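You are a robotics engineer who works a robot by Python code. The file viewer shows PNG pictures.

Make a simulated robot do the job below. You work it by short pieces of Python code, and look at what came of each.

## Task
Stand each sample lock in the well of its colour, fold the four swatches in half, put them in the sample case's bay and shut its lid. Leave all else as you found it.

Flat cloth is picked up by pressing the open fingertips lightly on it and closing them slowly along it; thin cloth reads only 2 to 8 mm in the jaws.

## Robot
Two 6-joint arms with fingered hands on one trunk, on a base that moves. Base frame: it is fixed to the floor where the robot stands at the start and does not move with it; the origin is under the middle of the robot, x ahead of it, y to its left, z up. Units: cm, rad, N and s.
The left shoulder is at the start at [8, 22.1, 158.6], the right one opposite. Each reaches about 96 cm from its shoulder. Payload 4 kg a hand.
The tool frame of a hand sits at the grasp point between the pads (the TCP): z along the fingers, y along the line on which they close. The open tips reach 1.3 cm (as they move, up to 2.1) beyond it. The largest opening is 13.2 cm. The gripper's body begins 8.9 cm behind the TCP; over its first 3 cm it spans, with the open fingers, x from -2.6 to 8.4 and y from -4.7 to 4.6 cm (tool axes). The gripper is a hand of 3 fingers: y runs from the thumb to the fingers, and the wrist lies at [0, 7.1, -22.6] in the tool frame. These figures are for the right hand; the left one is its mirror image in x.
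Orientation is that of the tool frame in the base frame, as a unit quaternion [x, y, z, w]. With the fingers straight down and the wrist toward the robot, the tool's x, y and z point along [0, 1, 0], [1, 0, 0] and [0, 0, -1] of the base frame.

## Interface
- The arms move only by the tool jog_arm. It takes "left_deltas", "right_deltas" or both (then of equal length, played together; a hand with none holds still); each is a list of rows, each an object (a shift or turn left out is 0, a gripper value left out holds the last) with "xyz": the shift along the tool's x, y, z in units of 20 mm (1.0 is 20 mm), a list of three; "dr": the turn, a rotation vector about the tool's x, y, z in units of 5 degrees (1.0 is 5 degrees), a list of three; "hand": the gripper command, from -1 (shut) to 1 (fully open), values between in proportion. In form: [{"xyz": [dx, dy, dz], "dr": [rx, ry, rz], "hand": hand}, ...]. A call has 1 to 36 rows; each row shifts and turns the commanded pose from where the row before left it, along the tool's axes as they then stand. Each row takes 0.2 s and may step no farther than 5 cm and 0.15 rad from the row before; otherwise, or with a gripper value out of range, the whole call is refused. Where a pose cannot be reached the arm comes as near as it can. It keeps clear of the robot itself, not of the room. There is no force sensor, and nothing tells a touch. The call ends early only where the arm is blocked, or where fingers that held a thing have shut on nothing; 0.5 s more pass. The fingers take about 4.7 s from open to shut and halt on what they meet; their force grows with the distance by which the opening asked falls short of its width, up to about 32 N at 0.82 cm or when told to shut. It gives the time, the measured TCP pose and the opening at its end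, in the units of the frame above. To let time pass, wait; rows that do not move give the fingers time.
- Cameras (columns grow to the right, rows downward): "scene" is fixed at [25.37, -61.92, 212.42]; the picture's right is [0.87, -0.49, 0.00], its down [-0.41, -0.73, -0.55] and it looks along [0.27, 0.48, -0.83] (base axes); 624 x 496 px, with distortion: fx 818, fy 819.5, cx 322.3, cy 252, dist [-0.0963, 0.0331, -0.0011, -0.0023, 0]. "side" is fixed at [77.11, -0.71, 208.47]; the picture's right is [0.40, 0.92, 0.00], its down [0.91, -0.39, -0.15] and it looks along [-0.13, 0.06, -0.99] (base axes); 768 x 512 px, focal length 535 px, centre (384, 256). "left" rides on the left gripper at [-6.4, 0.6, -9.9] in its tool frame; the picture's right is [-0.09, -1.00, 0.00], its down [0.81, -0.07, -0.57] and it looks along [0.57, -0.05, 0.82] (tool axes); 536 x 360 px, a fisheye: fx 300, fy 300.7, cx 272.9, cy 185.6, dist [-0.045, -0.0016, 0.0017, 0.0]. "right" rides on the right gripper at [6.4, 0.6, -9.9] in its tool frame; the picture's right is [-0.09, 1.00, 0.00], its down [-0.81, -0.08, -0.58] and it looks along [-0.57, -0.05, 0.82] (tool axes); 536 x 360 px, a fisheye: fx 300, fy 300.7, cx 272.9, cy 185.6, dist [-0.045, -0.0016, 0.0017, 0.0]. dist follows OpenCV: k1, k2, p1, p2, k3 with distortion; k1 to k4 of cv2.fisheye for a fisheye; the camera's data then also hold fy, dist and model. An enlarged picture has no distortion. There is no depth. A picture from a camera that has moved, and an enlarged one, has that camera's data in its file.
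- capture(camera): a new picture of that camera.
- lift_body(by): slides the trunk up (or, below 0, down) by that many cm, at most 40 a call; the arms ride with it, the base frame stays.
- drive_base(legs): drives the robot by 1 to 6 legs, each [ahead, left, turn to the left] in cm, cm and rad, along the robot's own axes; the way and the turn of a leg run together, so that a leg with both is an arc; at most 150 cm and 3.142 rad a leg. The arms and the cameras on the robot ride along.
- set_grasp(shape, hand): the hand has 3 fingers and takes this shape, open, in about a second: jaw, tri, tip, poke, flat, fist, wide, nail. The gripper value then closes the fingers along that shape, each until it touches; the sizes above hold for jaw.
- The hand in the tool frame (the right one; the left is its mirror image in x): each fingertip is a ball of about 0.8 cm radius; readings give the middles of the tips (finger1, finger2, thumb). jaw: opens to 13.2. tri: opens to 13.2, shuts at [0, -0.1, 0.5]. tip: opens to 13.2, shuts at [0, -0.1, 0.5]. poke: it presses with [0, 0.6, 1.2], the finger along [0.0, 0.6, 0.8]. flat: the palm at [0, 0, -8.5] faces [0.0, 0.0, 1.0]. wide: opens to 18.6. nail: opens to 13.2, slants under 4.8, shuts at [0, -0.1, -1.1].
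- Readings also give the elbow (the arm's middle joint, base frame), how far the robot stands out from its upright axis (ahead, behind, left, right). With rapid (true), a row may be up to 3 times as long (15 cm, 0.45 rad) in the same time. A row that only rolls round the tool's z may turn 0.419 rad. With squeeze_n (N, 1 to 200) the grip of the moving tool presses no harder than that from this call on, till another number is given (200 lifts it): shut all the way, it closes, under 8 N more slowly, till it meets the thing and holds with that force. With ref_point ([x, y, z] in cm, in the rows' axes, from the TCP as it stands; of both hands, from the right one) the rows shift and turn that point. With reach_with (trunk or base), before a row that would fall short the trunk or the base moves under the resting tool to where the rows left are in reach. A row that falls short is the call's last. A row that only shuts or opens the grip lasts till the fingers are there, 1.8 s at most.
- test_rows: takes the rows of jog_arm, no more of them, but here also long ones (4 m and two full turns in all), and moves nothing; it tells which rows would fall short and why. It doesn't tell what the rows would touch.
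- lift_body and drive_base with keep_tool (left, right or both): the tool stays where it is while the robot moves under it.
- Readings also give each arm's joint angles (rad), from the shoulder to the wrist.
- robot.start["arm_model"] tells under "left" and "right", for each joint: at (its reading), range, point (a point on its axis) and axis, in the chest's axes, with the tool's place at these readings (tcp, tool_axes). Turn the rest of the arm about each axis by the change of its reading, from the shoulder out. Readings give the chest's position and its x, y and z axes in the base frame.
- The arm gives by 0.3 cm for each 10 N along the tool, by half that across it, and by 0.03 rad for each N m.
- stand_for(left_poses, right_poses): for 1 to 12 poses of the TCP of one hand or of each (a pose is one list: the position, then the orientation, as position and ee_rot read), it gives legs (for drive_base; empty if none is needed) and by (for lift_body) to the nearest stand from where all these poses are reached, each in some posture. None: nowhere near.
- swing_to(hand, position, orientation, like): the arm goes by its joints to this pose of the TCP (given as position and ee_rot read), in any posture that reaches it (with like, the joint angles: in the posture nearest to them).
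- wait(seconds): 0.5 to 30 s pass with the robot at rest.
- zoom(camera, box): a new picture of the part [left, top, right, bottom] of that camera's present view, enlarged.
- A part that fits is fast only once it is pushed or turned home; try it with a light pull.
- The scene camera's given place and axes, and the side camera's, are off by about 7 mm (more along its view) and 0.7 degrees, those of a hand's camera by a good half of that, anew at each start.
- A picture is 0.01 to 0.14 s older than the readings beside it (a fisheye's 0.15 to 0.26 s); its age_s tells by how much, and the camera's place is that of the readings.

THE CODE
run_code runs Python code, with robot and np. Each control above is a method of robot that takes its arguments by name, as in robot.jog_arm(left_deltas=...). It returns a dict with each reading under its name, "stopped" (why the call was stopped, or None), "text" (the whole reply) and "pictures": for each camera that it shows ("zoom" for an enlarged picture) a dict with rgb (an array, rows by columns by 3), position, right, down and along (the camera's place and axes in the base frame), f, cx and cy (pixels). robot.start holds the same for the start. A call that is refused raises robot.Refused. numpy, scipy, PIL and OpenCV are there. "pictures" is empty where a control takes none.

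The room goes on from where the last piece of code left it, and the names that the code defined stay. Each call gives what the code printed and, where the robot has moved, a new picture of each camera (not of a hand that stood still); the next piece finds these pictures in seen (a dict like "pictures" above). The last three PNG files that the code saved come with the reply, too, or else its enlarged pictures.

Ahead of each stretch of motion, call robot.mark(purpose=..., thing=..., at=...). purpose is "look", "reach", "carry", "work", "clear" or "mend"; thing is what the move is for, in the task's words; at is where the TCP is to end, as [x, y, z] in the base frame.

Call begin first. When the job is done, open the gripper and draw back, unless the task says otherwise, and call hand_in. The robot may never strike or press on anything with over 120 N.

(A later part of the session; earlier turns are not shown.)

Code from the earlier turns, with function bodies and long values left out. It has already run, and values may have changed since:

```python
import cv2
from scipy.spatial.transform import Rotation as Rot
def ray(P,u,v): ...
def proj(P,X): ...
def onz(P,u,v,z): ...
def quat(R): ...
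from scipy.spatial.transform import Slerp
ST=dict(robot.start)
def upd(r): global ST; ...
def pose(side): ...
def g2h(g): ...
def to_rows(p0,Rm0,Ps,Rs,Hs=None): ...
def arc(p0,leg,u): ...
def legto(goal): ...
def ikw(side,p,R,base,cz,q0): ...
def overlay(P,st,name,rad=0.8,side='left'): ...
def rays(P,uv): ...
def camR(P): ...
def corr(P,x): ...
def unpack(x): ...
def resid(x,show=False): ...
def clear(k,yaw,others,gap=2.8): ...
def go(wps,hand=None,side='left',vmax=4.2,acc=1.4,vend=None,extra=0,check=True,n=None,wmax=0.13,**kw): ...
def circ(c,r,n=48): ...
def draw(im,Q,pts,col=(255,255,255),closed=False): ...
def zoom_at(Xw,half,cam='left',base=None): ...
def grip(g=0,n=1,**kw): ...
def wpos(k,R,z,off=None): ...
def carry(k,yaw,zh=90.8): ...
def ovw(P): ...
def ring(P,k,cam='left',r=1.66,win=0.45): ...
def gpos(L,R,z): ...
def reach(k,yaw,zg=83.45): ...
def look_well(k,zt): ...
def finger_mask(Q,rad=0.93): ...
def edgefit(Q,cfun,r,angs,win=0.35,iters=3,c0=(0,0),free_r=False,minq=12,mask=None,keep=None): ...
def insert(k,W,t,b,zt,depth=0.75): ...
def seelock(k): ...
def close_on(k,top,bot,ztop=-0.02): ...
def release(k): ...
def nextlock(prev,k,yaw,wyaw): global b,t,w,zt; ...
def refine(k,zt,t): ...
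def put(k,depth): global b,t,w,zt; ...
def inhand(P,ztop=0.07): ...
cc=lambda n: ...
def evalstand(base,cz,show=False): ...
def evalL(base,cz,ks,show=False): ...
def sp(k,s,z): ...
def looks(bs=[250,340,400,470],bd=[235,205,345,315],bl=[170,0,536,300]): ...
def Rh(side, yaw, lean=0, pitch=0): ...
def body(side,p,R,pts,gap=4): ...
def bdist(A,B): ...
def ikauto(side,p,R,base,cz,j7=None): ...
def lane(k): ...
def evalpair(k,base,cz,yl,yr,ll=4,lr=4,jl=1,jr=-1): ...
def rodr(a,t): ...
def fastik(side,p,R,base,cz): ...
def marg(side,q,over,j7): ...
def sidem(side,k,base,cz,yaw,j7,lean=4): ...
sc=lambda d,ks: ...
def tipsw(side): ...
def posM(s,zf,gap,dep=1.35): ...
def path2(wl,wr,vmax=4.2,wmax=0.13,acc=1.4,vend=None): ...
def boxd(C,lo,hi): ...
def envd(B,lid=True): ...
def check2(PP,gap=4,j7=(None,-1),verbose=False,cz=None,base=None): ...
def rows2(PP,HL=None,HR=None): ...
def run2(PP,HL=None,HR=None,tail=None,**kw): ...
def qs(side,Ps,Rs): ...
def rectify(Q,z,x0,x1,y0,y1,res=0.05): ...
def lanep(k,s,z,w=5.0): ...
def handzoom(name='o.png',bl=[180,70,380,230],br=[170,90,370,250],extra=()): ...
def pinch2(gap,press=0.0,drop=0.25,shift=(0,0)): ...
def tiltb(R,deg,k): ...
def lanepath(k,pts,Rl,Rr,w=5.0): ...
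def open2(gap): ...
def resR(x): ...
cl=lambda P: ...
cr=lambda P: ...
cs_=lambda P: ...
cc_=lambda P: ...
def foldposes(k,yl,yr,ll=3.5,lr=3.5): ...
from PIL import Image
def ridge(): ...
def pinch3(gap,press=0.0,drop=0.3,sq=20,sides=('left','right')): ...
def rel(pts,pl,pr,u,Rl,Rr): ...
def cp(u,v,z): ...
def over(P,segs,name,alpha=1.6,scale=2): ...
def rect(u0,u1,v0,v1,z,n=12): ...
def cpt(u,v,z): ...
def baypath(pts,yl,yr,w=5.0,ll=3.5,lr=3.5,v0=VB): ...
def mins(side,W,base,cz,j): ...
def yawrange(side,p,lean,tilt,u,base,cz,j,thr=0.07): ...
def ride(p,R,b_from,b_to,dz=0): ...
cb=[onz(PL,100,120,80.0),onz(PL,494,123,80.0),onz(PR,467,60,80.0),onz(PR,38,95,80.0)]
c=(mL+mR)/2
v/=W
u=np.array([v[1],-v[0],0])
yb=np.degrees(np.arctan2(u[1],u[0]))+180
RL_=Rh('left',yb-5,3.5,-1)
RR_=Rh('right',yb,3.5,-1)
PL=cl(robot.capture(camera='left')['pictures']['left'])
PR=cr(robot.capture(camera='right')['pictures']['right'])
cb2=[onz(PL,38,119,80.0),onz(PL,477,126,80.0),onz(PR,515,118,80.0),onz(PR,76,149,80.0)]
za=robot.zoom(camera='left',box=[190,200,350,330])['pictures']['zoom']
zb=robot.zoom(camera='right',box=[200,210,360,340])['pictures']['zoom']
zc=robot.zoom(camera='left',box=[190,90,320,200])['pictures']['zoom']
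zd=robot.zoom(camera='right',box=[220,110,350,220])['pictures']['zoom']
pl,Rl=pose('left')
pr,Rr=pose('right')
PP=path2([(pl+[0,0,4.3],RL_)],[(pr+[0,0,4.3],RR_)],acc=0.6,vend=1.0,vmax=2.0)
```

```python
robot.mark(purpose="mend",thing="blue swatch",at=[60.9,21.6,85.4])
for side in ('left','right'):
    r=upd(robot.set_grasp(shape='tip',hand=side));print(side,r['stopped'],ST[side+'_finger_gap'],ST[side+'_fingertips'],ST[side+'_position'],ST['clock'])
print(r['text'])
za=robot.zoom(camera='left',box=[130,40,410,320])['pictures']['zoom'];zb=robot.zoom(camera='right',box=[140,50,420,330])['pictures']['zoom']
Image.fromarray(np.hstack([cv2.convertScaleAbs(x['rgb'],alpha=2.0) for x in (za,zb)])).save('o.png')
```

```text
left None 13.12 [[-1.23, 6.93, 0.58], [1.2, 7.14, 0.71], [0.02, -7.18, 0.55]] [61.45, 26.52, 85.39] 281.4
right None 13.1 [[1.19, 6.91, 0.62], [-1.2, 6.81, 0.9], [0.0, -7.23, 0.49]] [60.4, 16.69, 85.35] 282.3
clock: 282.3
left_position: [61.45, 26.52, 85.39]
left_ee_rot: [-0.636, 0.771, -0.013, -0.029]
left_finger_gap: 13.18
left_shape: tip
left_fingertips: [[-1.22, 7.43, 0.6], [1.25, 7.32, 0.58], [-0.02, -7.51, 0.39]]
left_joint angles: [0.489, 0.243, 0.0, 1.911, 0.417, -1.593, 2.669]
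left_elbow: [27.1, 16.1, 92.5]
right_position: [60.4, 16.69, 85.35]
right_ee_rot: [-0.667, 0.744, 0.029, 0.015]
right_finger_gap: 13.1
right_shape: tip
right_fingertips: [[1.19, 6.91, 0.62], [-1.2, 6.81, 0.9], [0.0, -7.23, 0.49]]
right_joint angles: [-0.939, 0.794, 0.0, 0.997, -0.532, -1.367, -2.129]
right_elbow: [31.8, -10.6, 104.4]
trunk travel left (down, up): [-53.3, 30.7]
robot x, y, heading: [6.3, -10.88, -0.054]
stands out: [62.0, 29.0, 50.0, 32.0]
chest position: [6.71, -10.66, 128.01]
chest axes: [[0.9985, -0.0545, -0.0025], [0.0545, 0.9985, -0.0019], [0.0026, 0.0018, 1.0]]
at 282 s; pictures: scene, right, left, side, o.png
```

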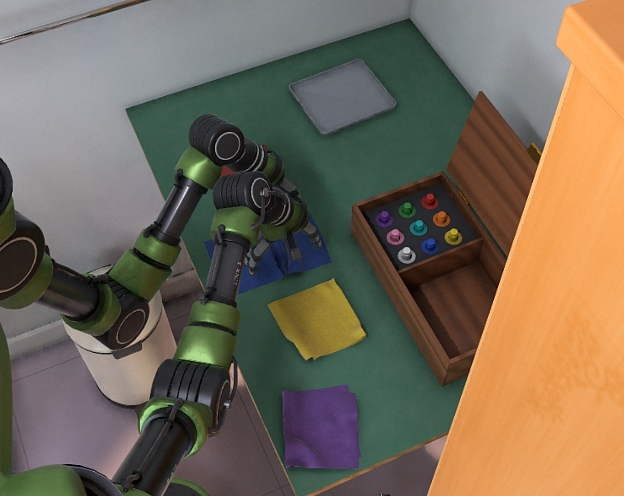

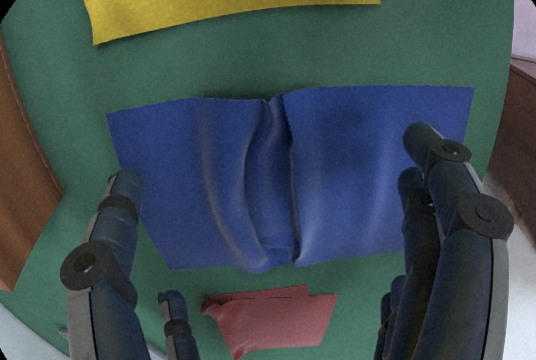

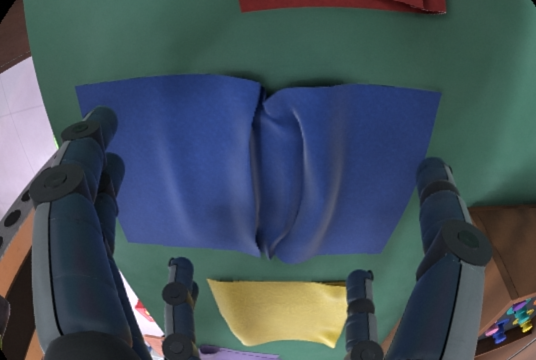

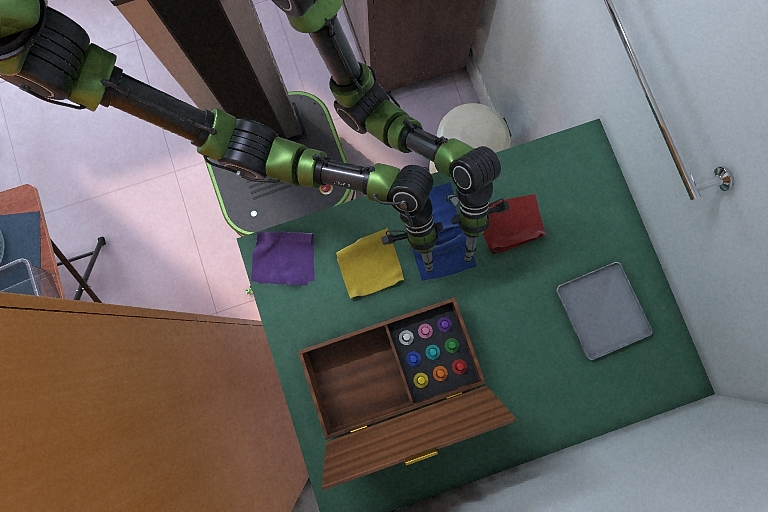

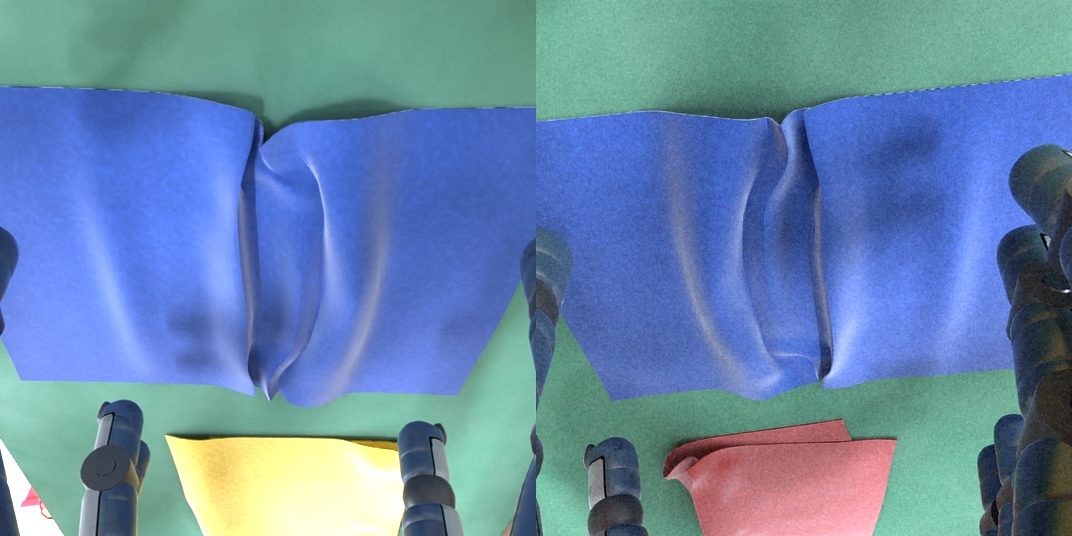

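```python
robot.mark(purpose="mend",thing="blue swatch",at=[61.9,21.5,82.6])
a2=c+4.6*v+1.0*u;b2=c-5.2*v+1.0*u
RL_=Rh('left',yb-2,3.5,-1);RR_=Rh('right',yb,3.5,-1)
PP=path2([(np.r_[a2[:2],83.0],RL_)],[(np.r_[b2[:2],83.0],RR_)],acc=0.25,vend=0.25,vmax=0.5)
print(check2(PP,gap=13))
r=run2(PP,8,8)
L=handzoom(bl=[110,40,430,320],br=[120,50,440,330])
```

```text
{'mL': 0.31, 'mR': 0.23, 'arms': 1.58, 'walls': 6.05, 'lid': 26.64, 'table': 1.72, 'ward': 27.55, 'rail': 26.47}
left [62.33 26.18 83.01] err [-0.04  0.04  0.01] ang 0.009 gap 7.99 [[-1.1, 4.71, 0.45], [1.2, 4.82, 0.57], [0.0, -5.02, 0.39]]
right [61.28 16.41 83.06] err [-0.02  0.01  0.06] ang 0.005 gap 8.03 [[1.24, 4.74, 0.59], [-1.15, 4.75, 0.52], [0.01, -4.89, 0.43]]
rows 8 t 284.2 stopped None
at 284 s; pictures: scene, right, left, side, o.png
```

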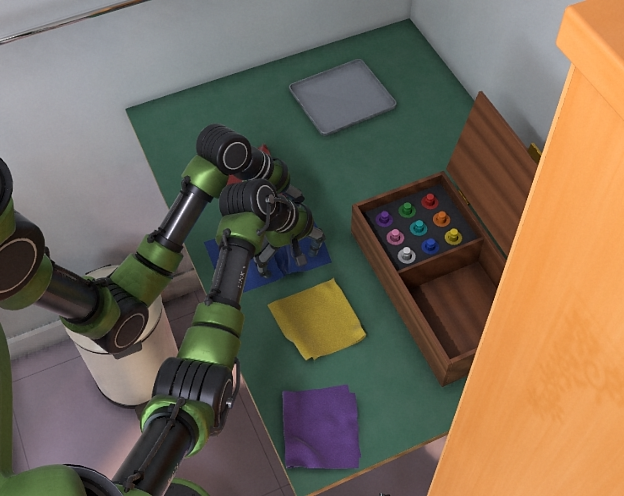

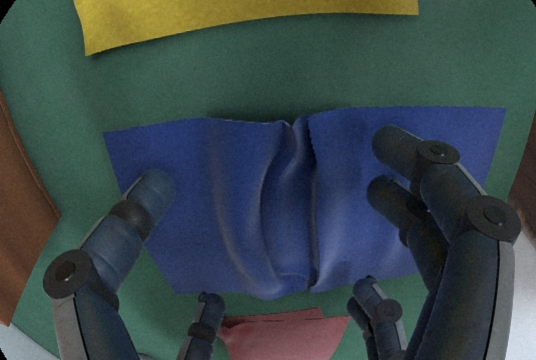

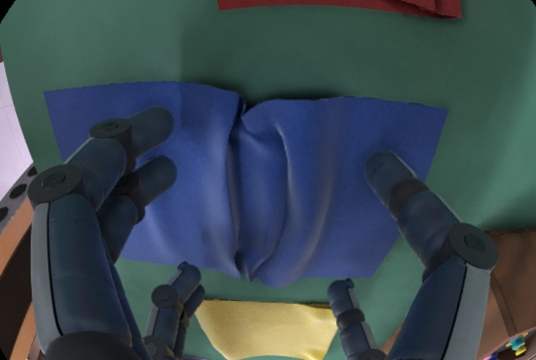

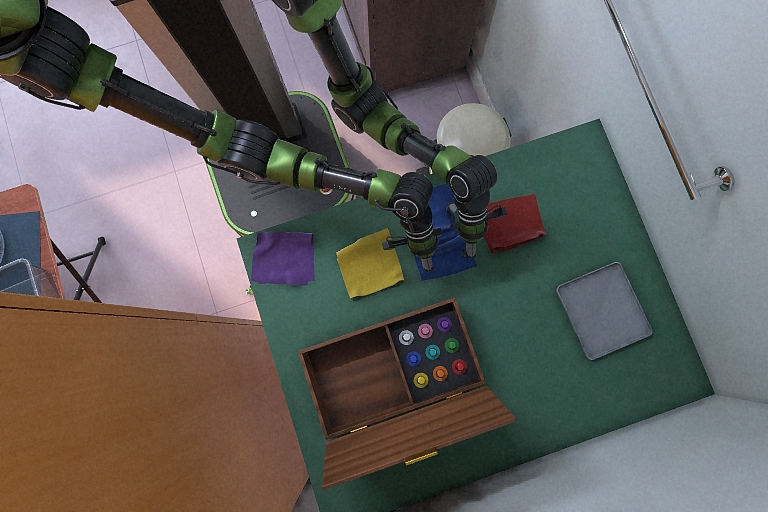

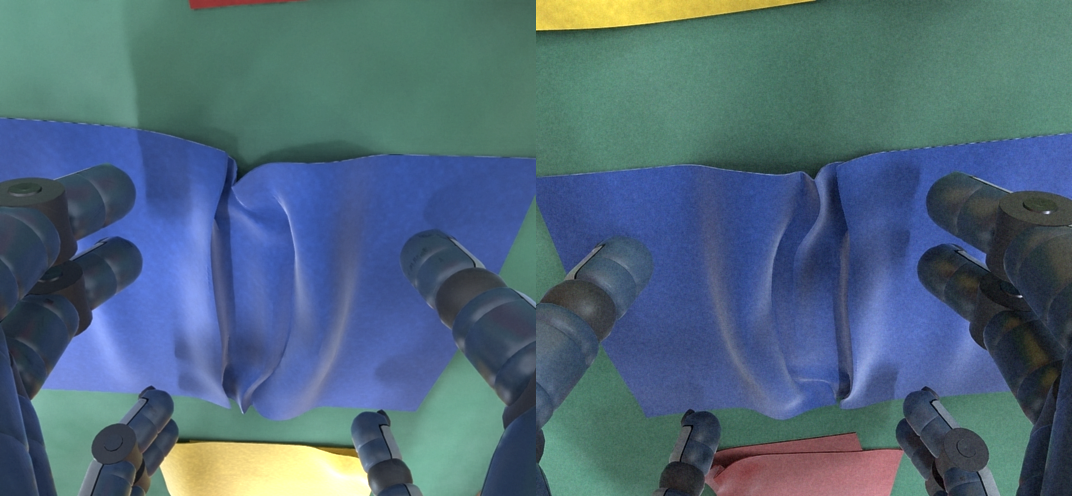

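```python
pl,Rl=pose('left');pr,Rr=pose('right')
zs_=[82.5,81.8,81.4,81.25,81.24];n=10;f=np.arange(1,n+1)/n
def seq(p,R): 
    Ps=[np.r_[p[:2],z] for z in zs_]+[np.r_[(p+1.3*u*t)[:2],81.24-0.14*t] for t in f];return Ps,[R]*len(Ps)
PP=[seq(pl,RL_),seq(pr,RR_)];H=[None]*len(zs_)+[g2h(8+5.0*t) for t in f]
robot.mark(purpose="mend",thing="blue swatch",at=[63.1,21.2,81.3])
r=run2(PP,H,H)
L=handzoom(bl=[110,40,430,320],br=[120,50,440,330])
```

```text
left [63.63 26.1  81.36] err [0.01 0.06 0.26] ang 0.009 gap 13.09 [[-1.19, 7.46, 0.61], [1.24, 7.29, 0.46], [0.02, -7.72, 0.39]]
right [62.6  16.28 81.31] err [0.03 0.01 0.21] ang 0.009 gap 13.14 [[1.19, 7.55, 0.51], [-1.15, 7.44, 0.46], [-0.06, -7.62, 0.42]]
rows 15 t 287.8 stopped None
at 288 s; pictures: scene, right, left, side, o.png
```

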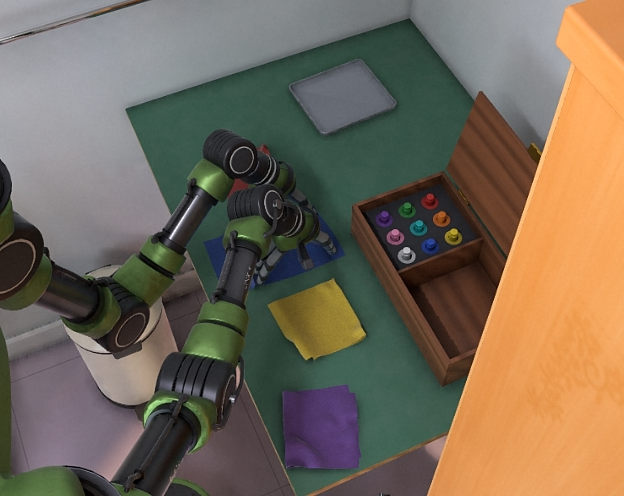

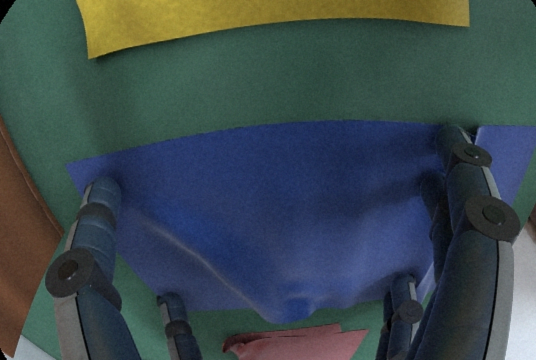

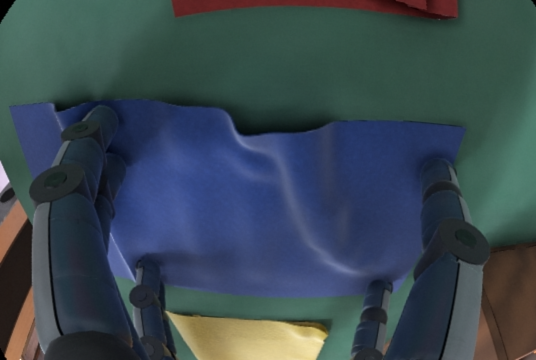

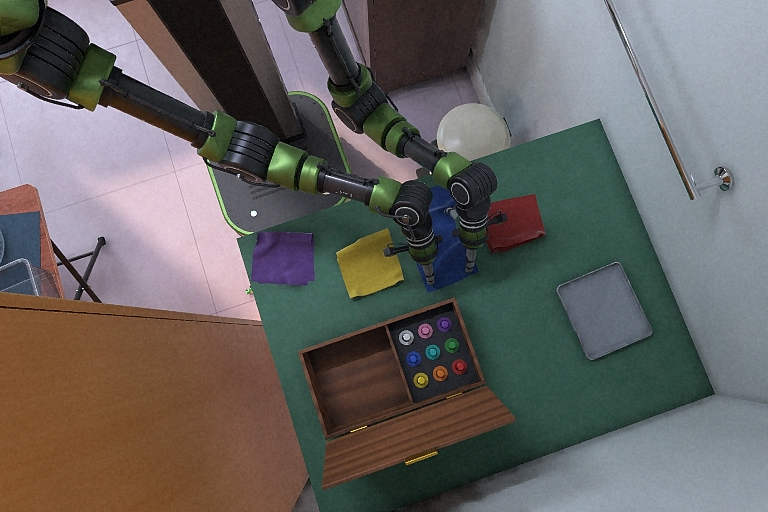

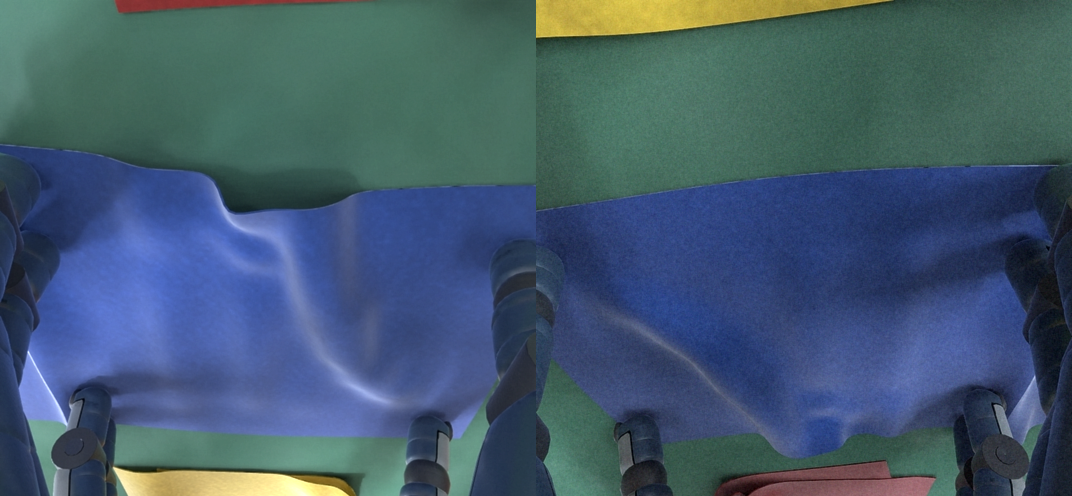

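```python
pl,Rl=pose('left');pr,Rr=pose('right')
n=16;f=np.arange(1,n+1)/n
def seq(p,R,du): 
    Ps=[np.r_[p[:2],z] for z in (81.7,82.7,83.6)]+[np.r_[(p+du*u*t)[:2],83.6+0.5*min(1,3*t)] for t in f];return Ps,[R]*len(Ps)
PP=[seq(pl,RL_,-2.3),seq(pr,RR_,-2.3)];H=[None]*2+[g2h(3.6)]*(n+1)
robot.mark(purpose="mend",thing="blue swatch",at=[60.8,21.5,83.9])
r=run2(PP,H,H)
L=handzoom(bl=[130,50,410,330],br=[140,60,420,340],extra=[('side',[385,165,505,305])])
```

```text
left [61.39 26.33 83.88] err [ 0.05 -0.02 -0.22] ang 0.008 gap 3.58 [[-1.19, 2.47, 0.46], [1.24, 2.58, 0.56], [0.05, -2.69, 0.37]]
right [60.3  16.52 83.91] err [-0.01 -0.01 -0.19] ang 0.009 gap 3.51 [[1.17, 2.56, 0.4], [-1.15, 2.68, 0.59], [-0.03, -2.73, 0.47]]
rows 19 t 292.1 stopped None
at 292 s; pictures: scene, right, left, side, o.png
```

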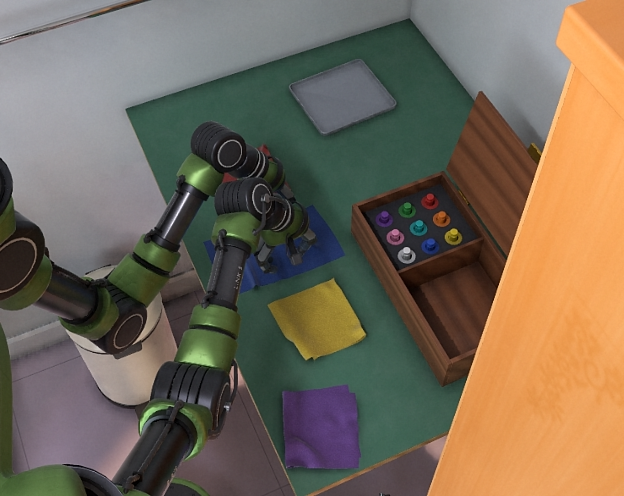

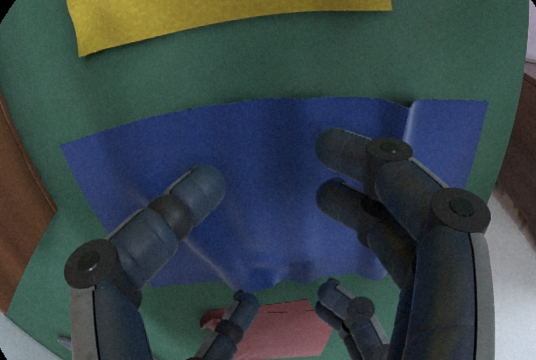

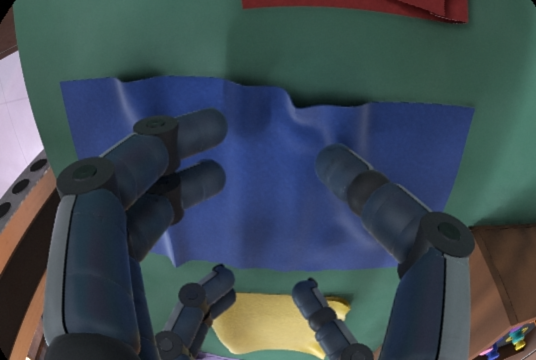

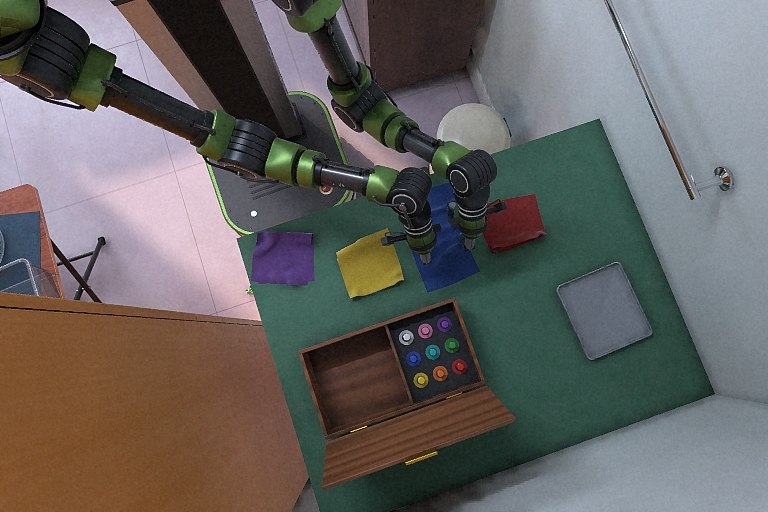

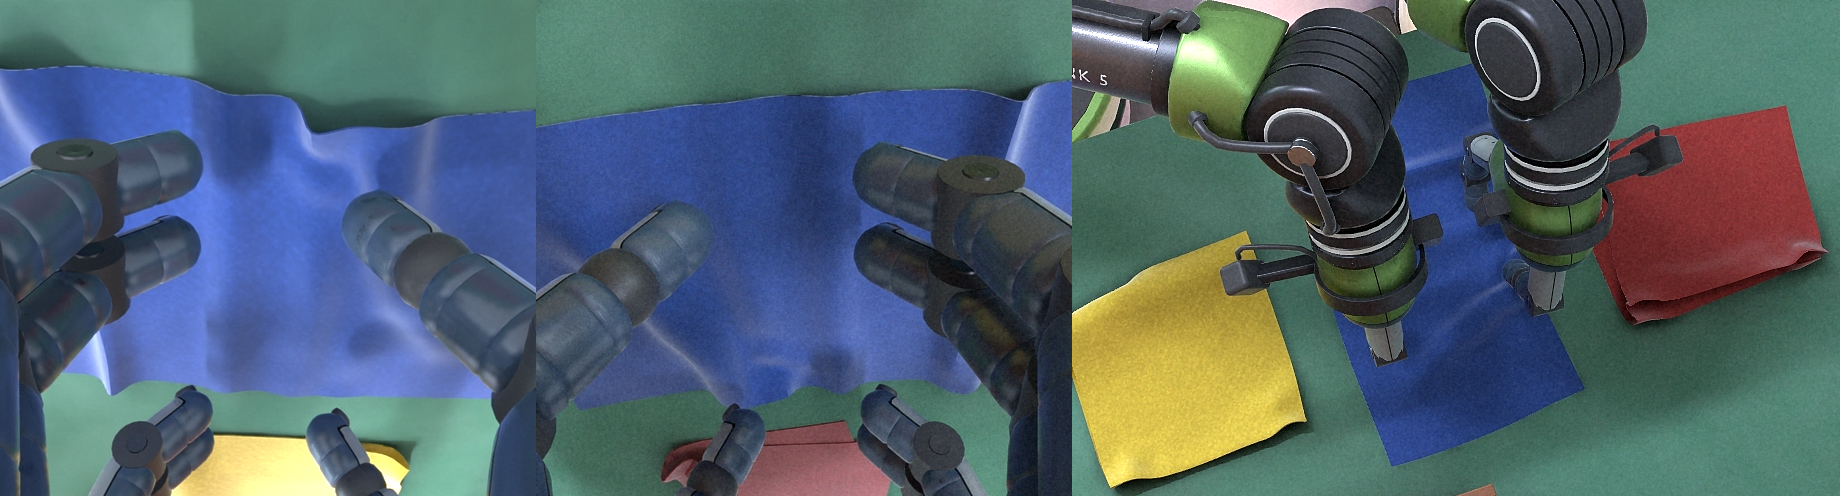

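```python
PL=cl(seen['left']);PR=cr(seen['right'])
cb3=[onz(PL,61,82,80.0),onz(PL,474,108,80.0),onz(PR,488,102,80.0),onz(PR,60,145,80.0)]
print(cb3,np.linalg.norm(cb3[1]-cb3[0]),np.linalg.norm(cb3[3]-cb3[2]))
za=robot.zoom(camera='right',box=[140,235,400,315])['pictures']['zoom'];zb=robot.zoom(camera='left',box=[140,225,400,305])['pictures']['zoom']
zc=robot.zoom(camera='left',box=[50,50,490,150])['pictures']['zoom']
print(za['rgb'].shape,zc['rgb'].shape)
Image.fromarray(cv2.resize(np.vstack([cv2.convertScaleAbs(x['rgb'],alpha=2.2) for x in (za,zb,zc)]),None,fx=2,fy=2)).save('o.png')
```

```text
[array([49.33, 30.12, 80.  ]), array([72.67, 27.48, 80.  ]), array([47.52, 16.32, 80.  ]), array([72.41, 13.73, 80.  ])] 23.489011266449467 25.02801626181808
(536, 536, 3) (536, 536, 3)
at 292 s; pictures: none, as the robot has not moved
```

```python
def edge_profile(P,c0,c1,sgn):
    # top edge of the blue region along the line c0-c1, seen in picture P, put on the vertical plane through c0-c1
    im=P['rgb'].astype(int);m=((im[...,2]>im[...,1]+12)&(im[...,2]>im[...,0]+15)).astype(np.uint8)
    return m
za=robot.zoom(camera='right',box=[140,150,400,360])['pictures']['zoom'];zc=robot.zoom(camera='left',box=[150,0,410,200])['pictures']['zoom']
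Image.fromarray(np.hstack([cv2.convertScaleAbs(x['rgb'],alpha=2.2) for x in (za,zc)])).save('o.png')
m=edge_profile(PL,0,0,0);pts=[]
for uu in range(64,472,6):
    col=np.nonzero(m[60:170,uu])[0]
    if len(col): pts.append((uu,60+col[0]-0.5))
e=cb3[1]-cb3[0];e/=np.linalg.norm(e);nrm=np.array([-e[1],e[0],0])
out=[]
for uu,vv in pts:
    o,d=ray(PL,uu,vv);t=((cb3[0]-o)@nrm)/(d@nrm);X=o+t*d;out.append(((X-cb3[0])@e,X[2]))
out=np.array(out);print(np.round(out,1).tolist())
```

```text
[[0.1, 79.8], [0.6, 79.8], [1.2, 79.9], [1.6, 79.9], [2.2, 80.0], [2.6, 80.0], [3.1, 80.1], [3.4, 80.0], [3.9, 80.1], [4.5, 80.5], [5.1, 81.1], [5.4, 81.0], [5.7, 80.9], [6.0, 80.8], [6.3, 80.7], [6.6, 80.5], [6.8, 80.4], [7.1, 80.3], [7.4, 80.3], [7.7, 80.3], [8.1, 80.5], [8.4, 80.5], [8.7, 80.5], [9.0, 80.5], [9.2, 80.5], [9.6, 80.7], [9.9, 80.8], [10.1, 80.9], [10.5, 81.2], [10.7, 81.4], [11.0, 81.6], [11.3, 81.7], [11.5, 81.7], [11.8, 81.5], [12.0, 81.4], [12.3, 81.5], [12.5, 81.6], [12.8, 81.9], [13.0, 83.0], [13.2, 83.6], [13.4, 83.5], [13.6, 83.4], [13.9, 83.2], [14.1, 83.1], [14.3, 83.0], [14.6, 83.0], [14.8, 83.0], [15.0, 83.0], [15.3, 82.9], [15.6, 82.8], [15.9, 82.5], [16.2, 82.2], [16.5, 82.1], [16.9, 82.0], [17.2, 81.9], [17.5, 81.7], [17.9, 81.6], [18.3, 81.4], [18.6, 81.3], [19.0, 81.3], [19.4, 81.1], [19.9, 80.9], [20.3, 80.8], [20.8, 80.6], [21.2, 80.6], [21.8, 80.3], [22.2, 80.2], [22.8, 80.1]]
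at 292 s; pictures: o.png
```

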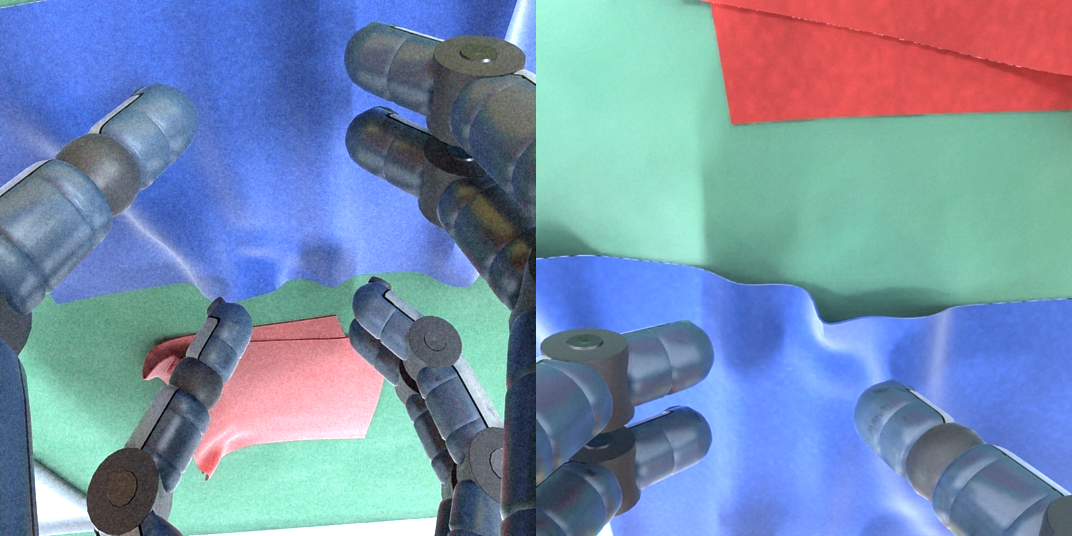

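```python
pl,Rl=pose('left')
Rw=Rh('left',yb-2,3.5,-12)
p1=np.array([64.4,26.0,0]);p2=p1+2.3*u+0.3*v
W=[(np.r_[63.6,26.1,83.3],Rw),(np.r_[p1[:2],82.2],Rw),(np.r_[p1[:2],81.8],Rw)]
def one(side,W,**kw):
    o='right' if side=='left' else 'left';po=pose(o)
    PP=path2(*((W,[po]*len(W)) if side=='left' else ([po]*len(W),W)),**kw);return PP
PP=one('left',W,vmax=2.2,acc=0.9,vend=0.35)
Ps,Rs=PP[0]
for t in (0,0.15,0.4,0.65,0.88,1.0): Ps.append(np.r_[(p1+(p2-p1)*t)[:2],81.8]);Rs.append(Rw)
RL_=Rh('left',yb-3,5,-1)
sl=Slerp([0,1],Rot.from_matrix([Rw,RL_]))
for p_,t in (((p2[0],p2[1],82.3),0),((p2[0]-0.4,p2[1],83.4),0.1),((65.0,26.2,84.0),0.4),((63.2,26.4,84.0),0.75),((62.0,26.5,83.8),0.95),((61.7,26.5,83.7),1)):
    Ps.append(np.array(p_,float));Rs.append(sl(t).as_matrix())
pr,Rr=pose('right');PP=[(Ps,Rs),([pr]*len(Ps),[Rr]*len(Ps))]
print(check2(PP,gap=3.6))
rl=to_rows(pl,Rl,Ps,Rs)
robot.mark(purpose="mend",thing="blue swatch",at=[61.7,26.5,83.7])
r=upd(robot.jog_arm(left_deltas=rl));print(r['stopped'],pose('left')[0])
L=handzoom(bl=[130,50,410,330],br=[140,60,420,340],extra=[('side',[385,165,505,305])])
```

```text
{'mL': 0.27, 'mR': 0.28, 'arms': -0.13, 'walls': 6.71, 'lid': 24.3, 'table': 0.11, 'ward': 27.78, 'rail': 26.11}
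None [61.71 26.45 83.67]
at 296 s; pictures: scene, left, side, o.png
```

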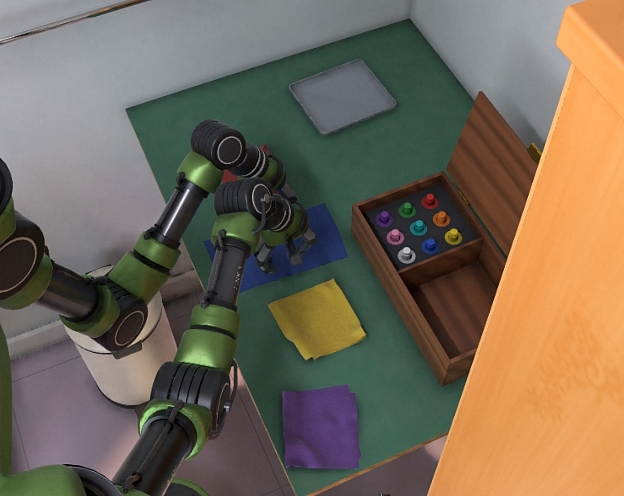

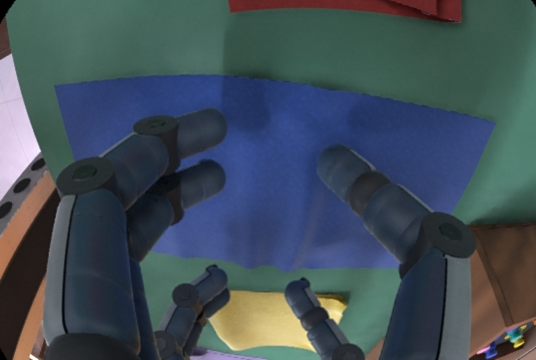

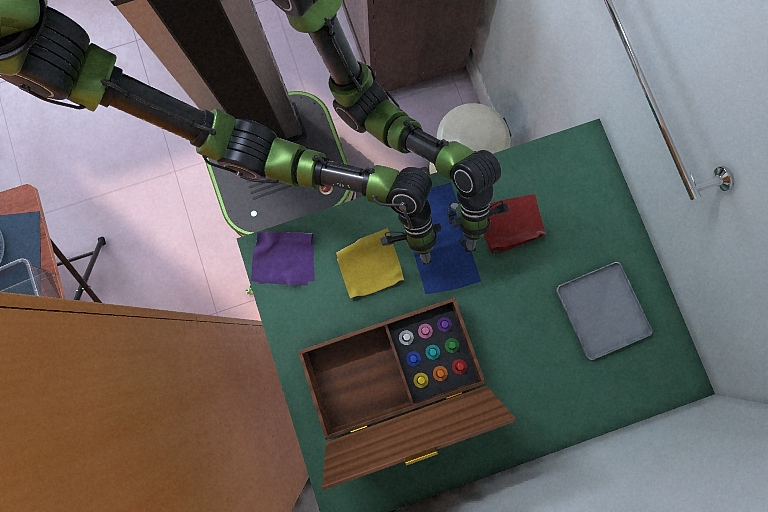

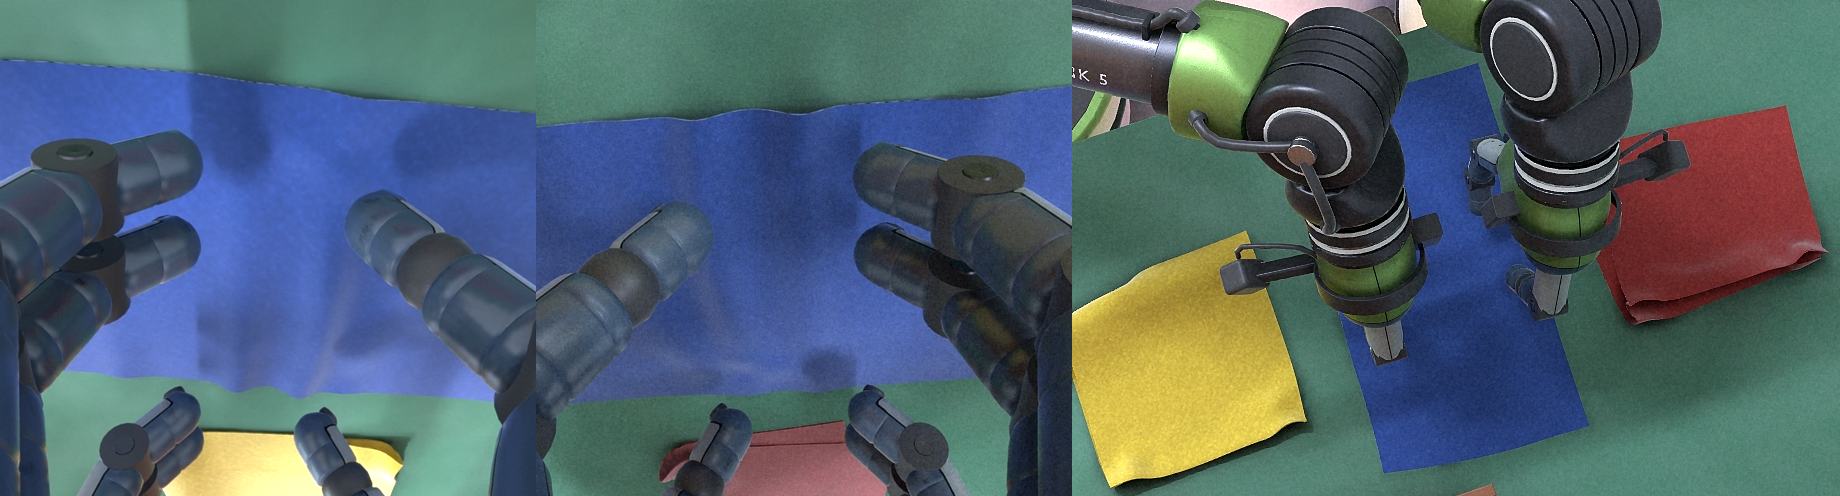

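```python
pr_=robot.capture(camera='right')['pictures']['right']
PL=cl(seen['left']);PR=cr(pr_)
def bluecorner(P,approx,rad=14):
    im=P['rgb'].astype(int);m=((im[...,2]>im[...,1]+10)&(im[...,2]>im[...,0]+14)).astype(np.uint8)
    return m
Image.fromarray(cv2.convertScaleAbs(pr_['rgb'],alpha=1.6)).save('o.png')
print(onz(PL,54,86,80.0),onz(PL,495,124,80.0),pose('right')[0])
```

```text
[49.34 30.25 80.  ] [74.91 26.57 80.  ] [60.3  16.51 83.91]
at 296 s; pictures: o.png
```

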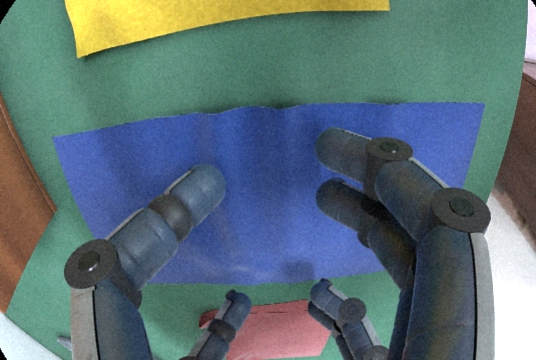

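```python
cb=[onz(PL,54,86,80.0),onz(PL,495,124,80.0),onz(PR,486,104,80.0),onz(PR,52,137,80.0)]
mL=(cb[0]+cb[1])/2;mR=(cb[2]+cb[3])/2;c=(mL+mR)/2;v=(mL-mR);W_=np.linalg.norm(v);v/=W_;u=np.array([v[1],-v[0],0]);print(cb,c,W_,u,np.linalg.norm(cb[1]-cb[0]),np.linalg.norm(cb[3]-cb[2]))
yb=np.degrees(np.arctan2(u[1],u[0]))+180;print(yb)
RL_=Rh('left',yb-2,6.5,-2);RR_=Rh('right',yb,6.5,-2)
a=c+4.8*v;b=c-4.8*v
PP=path2([(np.r_[a[:2],82.6],RL_),(np.r_[a[:2],81.4],RL_)],[(np.r_[b[:2],82.6],RR_),(np.r_[b[:2],81.4],RR_)],acc=0.7,vend=0.3,vmax=2.0)
ck=check2(PP,gap=3.6);print(ck)
if ck['arms']>1 and min(ck['mL'],ck['mR'])>0.08:
    robot.mark(purpose="mend",thing="blue swatch",at=list(np.r_[c[:2],81.5]))
    r=run2(PP,3.6,3.6)
    L=handzoom()
```

```text
[array([49.34, 30.25, 80.  ]), array([74.91, 26.57, 80.  ]), array([47.65, 16.45, 80.  ]), array([72.73, 13.04, 80.  ])] [61.16 21.58 80.  ] 13.799232929363304 [ 0.99 -0.14  0.  ] 25.837100169431615 25.303585547670725
171.93590633570972
{'mL': 0.32, 'mR': 0.25, 'arms': 2.29, 'walls': 8.78, 'lid': 29.34, 'table': 0.11, 'ward': 27.41, 'rail': 25.78}
left [61.88 26.39 81.56] err [0.05 0.06 0.16] ang 0.009 gap 3.69 [[-1.2, 2.6, 0.5], [1.24, 2.58, 0.56], [0.01, -2.71, 0.43]]
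right [60.48 16.85 81.56] err [-0.    0.02  0.16] ang 0.009 gap 3.53 [[1.17, 2.56, 0.4], [-1.15, 2.68, 0.59], [-0.03, -2.73, 0.47]]
rows 5 t 297.6 stopped None
at 298 s; pictures: scene, right, left, side, o.png
```

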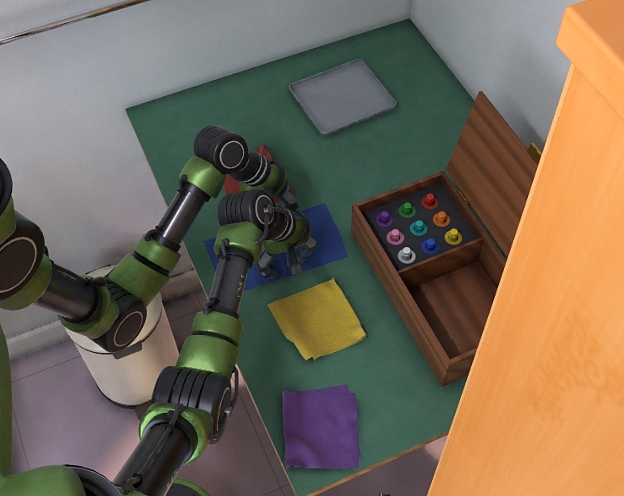

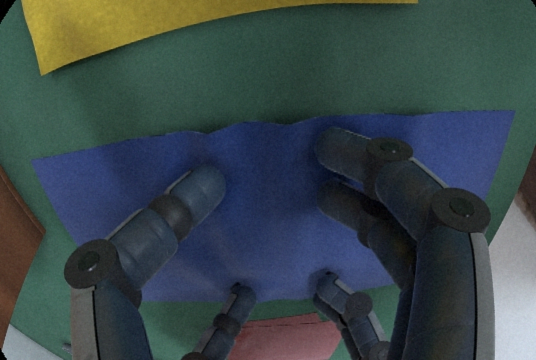

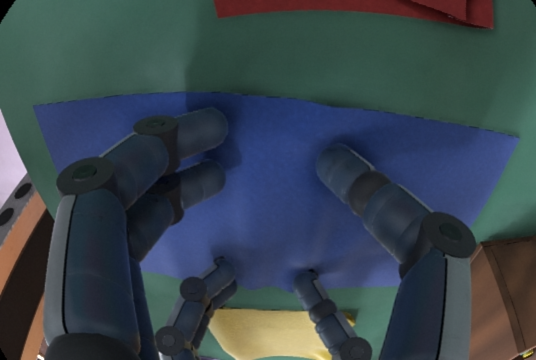

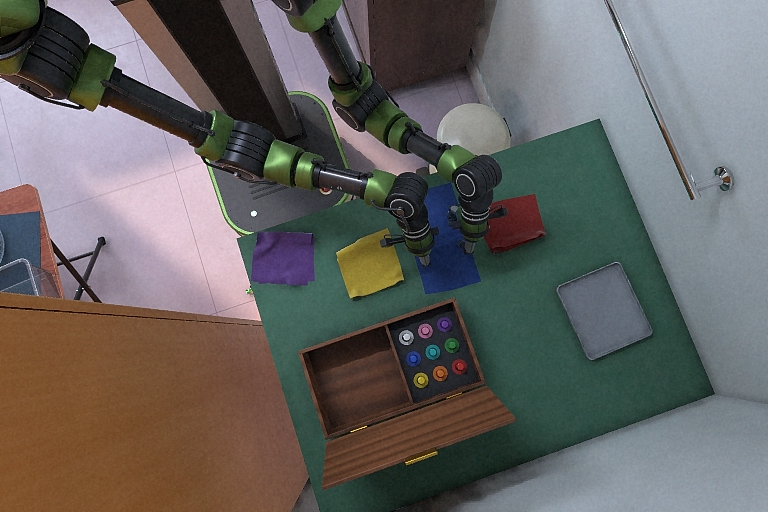

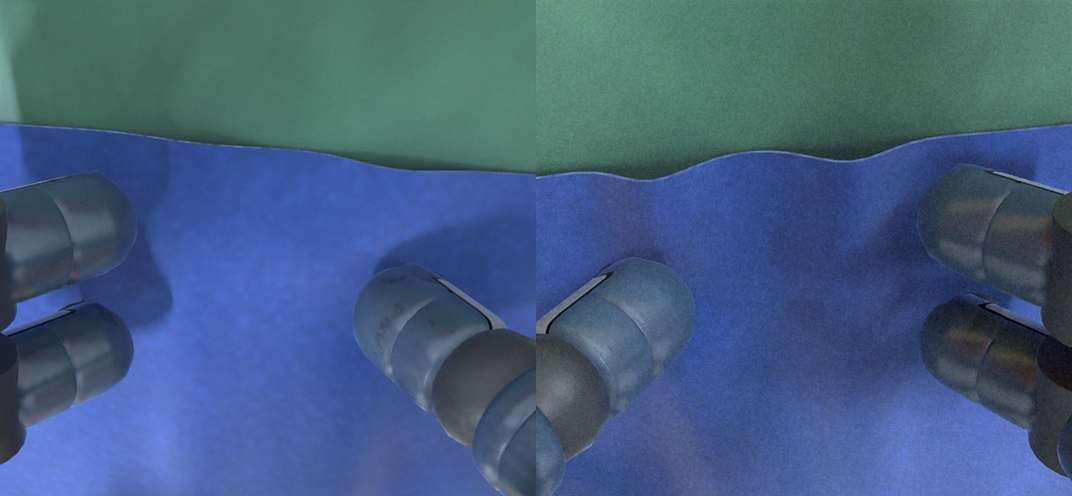

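```python
def slowclose(g0,g1,n,drop,press=0.0,sides=('left','right'),tail=1,shift=0.0,**k_):
    f=np.arange(1,n+1)/n;kw={}
    for side in sides:
        R=pose(side)[1]
        Ps=[np.array([0,0,-press-drop*t])+R[:,1]*[1,1,0]*shift*t for t in f];H=[g2h(g0+(g1-g0)*t) for t in f]
        if press: Ps=[np.array([0,0,-press])]+Ps;H=[None]+H
        kw[side+'_deltas']=to_rows(np.zeros(3),R,Ps,[R]*len(Ps),H)+[{'hand':H[-1]}]*tail
    r=upd(robot.jog_arm(**kw,**k_))
    for side in sides: print(side,ST[side+'_position'],ST[side+'_finger_gap'],ST[side+'_fingertips'])
    print(ST['clock'],r['stopped']);return r
robot.mark(purpose="work",thing="blue swatch",at=list(np.r_[c[:2],81.5]))
r=slowclose(3.6,1.6,6,0.1)
L=handzoom(bl=[160,70,380,290],br=[160,90,380,310])
```

```text
left [61.89, 26.34, 81.57] 1.74 [[-1.14, 1.59, 0.47], [1.11, 1.59, 0.43], [0.04, -1.86, 0.4]]
right [60.51, 16.86, 81.57] 1.72 [[1.28, 1.83, 0.48], [-1.18, 1.55, 0.56], [-0.01, -1.76, 0.35]]
301.6 stopped in row 7 (left hand): the held thing left the tool; the commanded pose is now the measured one
at 302 s; pictures: scene, right, left, side, o.png
```

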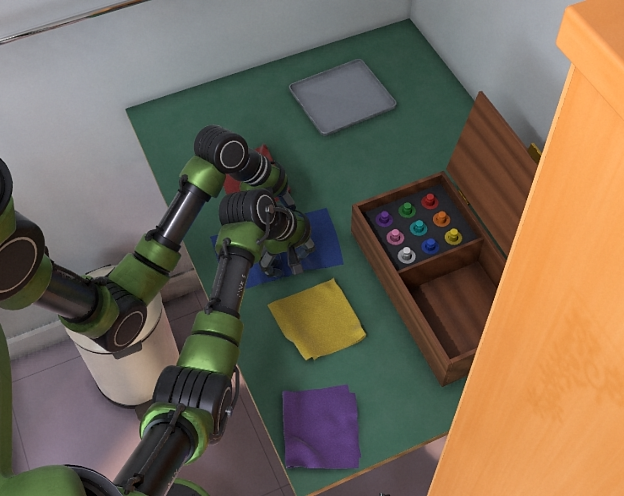

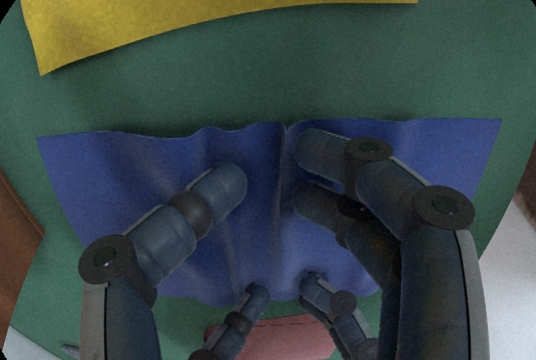

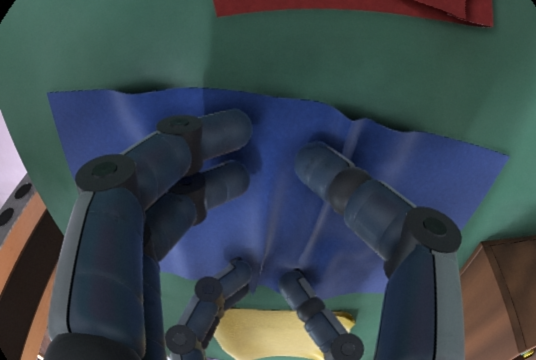

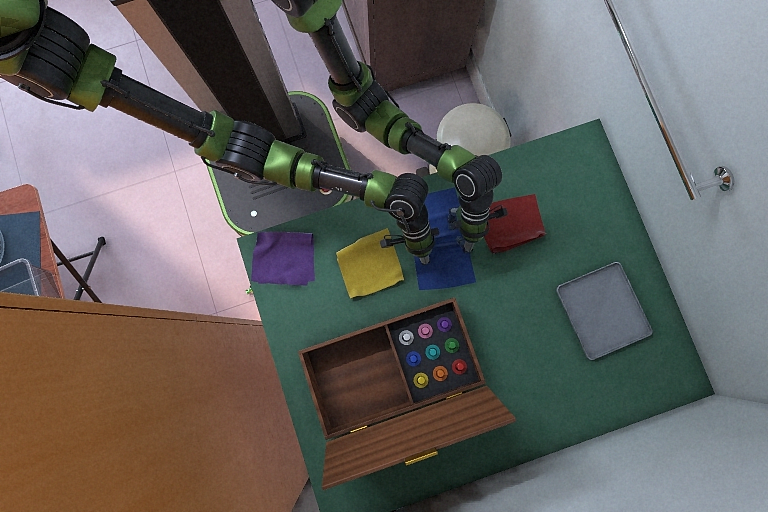

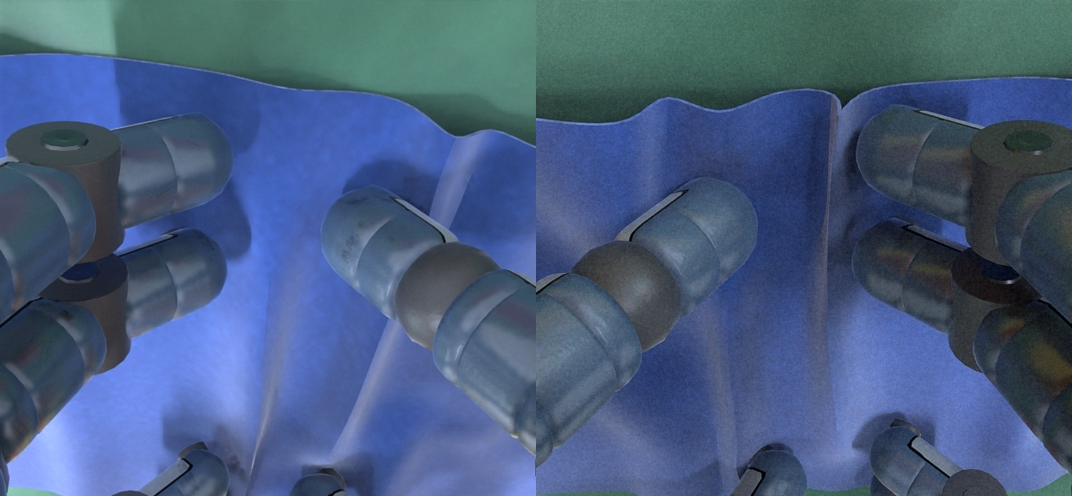

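```python
PL=cl(seen['left']);PR=cr(seen['right'])
cb4=[onz(PL,49,93,80.0),onz(PL,510,156,80.0),onz(PR,503,119,80.0),onz(PR,37,137,80.0)]
for a_,b_ in zip(cb,cb4): print(a_,b_,b_-a_)
za=robot.zoom(camera='left',box=[215,235,325,335])['pictures']['zoom'];zb=robot.zoom(camera='right',box=[225,245,335,345])['pictures']['zoom']
Image.fromarray(np.hstack([cv2.convertScaleAbs(x['rgb'],alpha=2.4) for x in (za,zb)])).save('o.png')
print(tipsw('left'),tipsw('right'))
for P,side in ((cl(za),'right'),(cr(zb),'left')):
    T=np.array(tipsw(side));print(side,proj(P,T),proj(P,np.c_[T[:,:2],np.full(3,80.0)]))
```

```text
[49.34 30.25 80.  ] [51.06 30.58 80.  ] [1.72 0.33 0.  ]
[74.91 26.57 80.  ] [75.05 25.33 80.  ] [ 0.14 -1.24  0.  ]
[47.65 16.45 80.  ] [48.42 16.93 80.  ] [0.77 0.48 0.  ]
[72.73 13.04 80.  ] [71.09 12.12 80.  ] [-1.64 -0.93  0.  ]
[[60.51 27.7  81.02]
 [60.11 25.5  81.31]
 [63.69 25.92 81.12]] [[58.51 15.9  81.02]
 [59.13 18.29 81.2 ]
 [62.25 16.67 81.16]]
right [[114.47 256.47]
 [127.62 175.74]
 [366.21 233.62]] [[123.19 194.72]
 [138.12 100.74]
 [365.08 161.71]]
left [[394.55 266.15]
 [403.41 204.79]
 [153.29 248.45]] [[385.07 202.1 ]
 [389.83 119.66]
 [153.35 176.  ]]
at 302 s; pictures: o.png
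```

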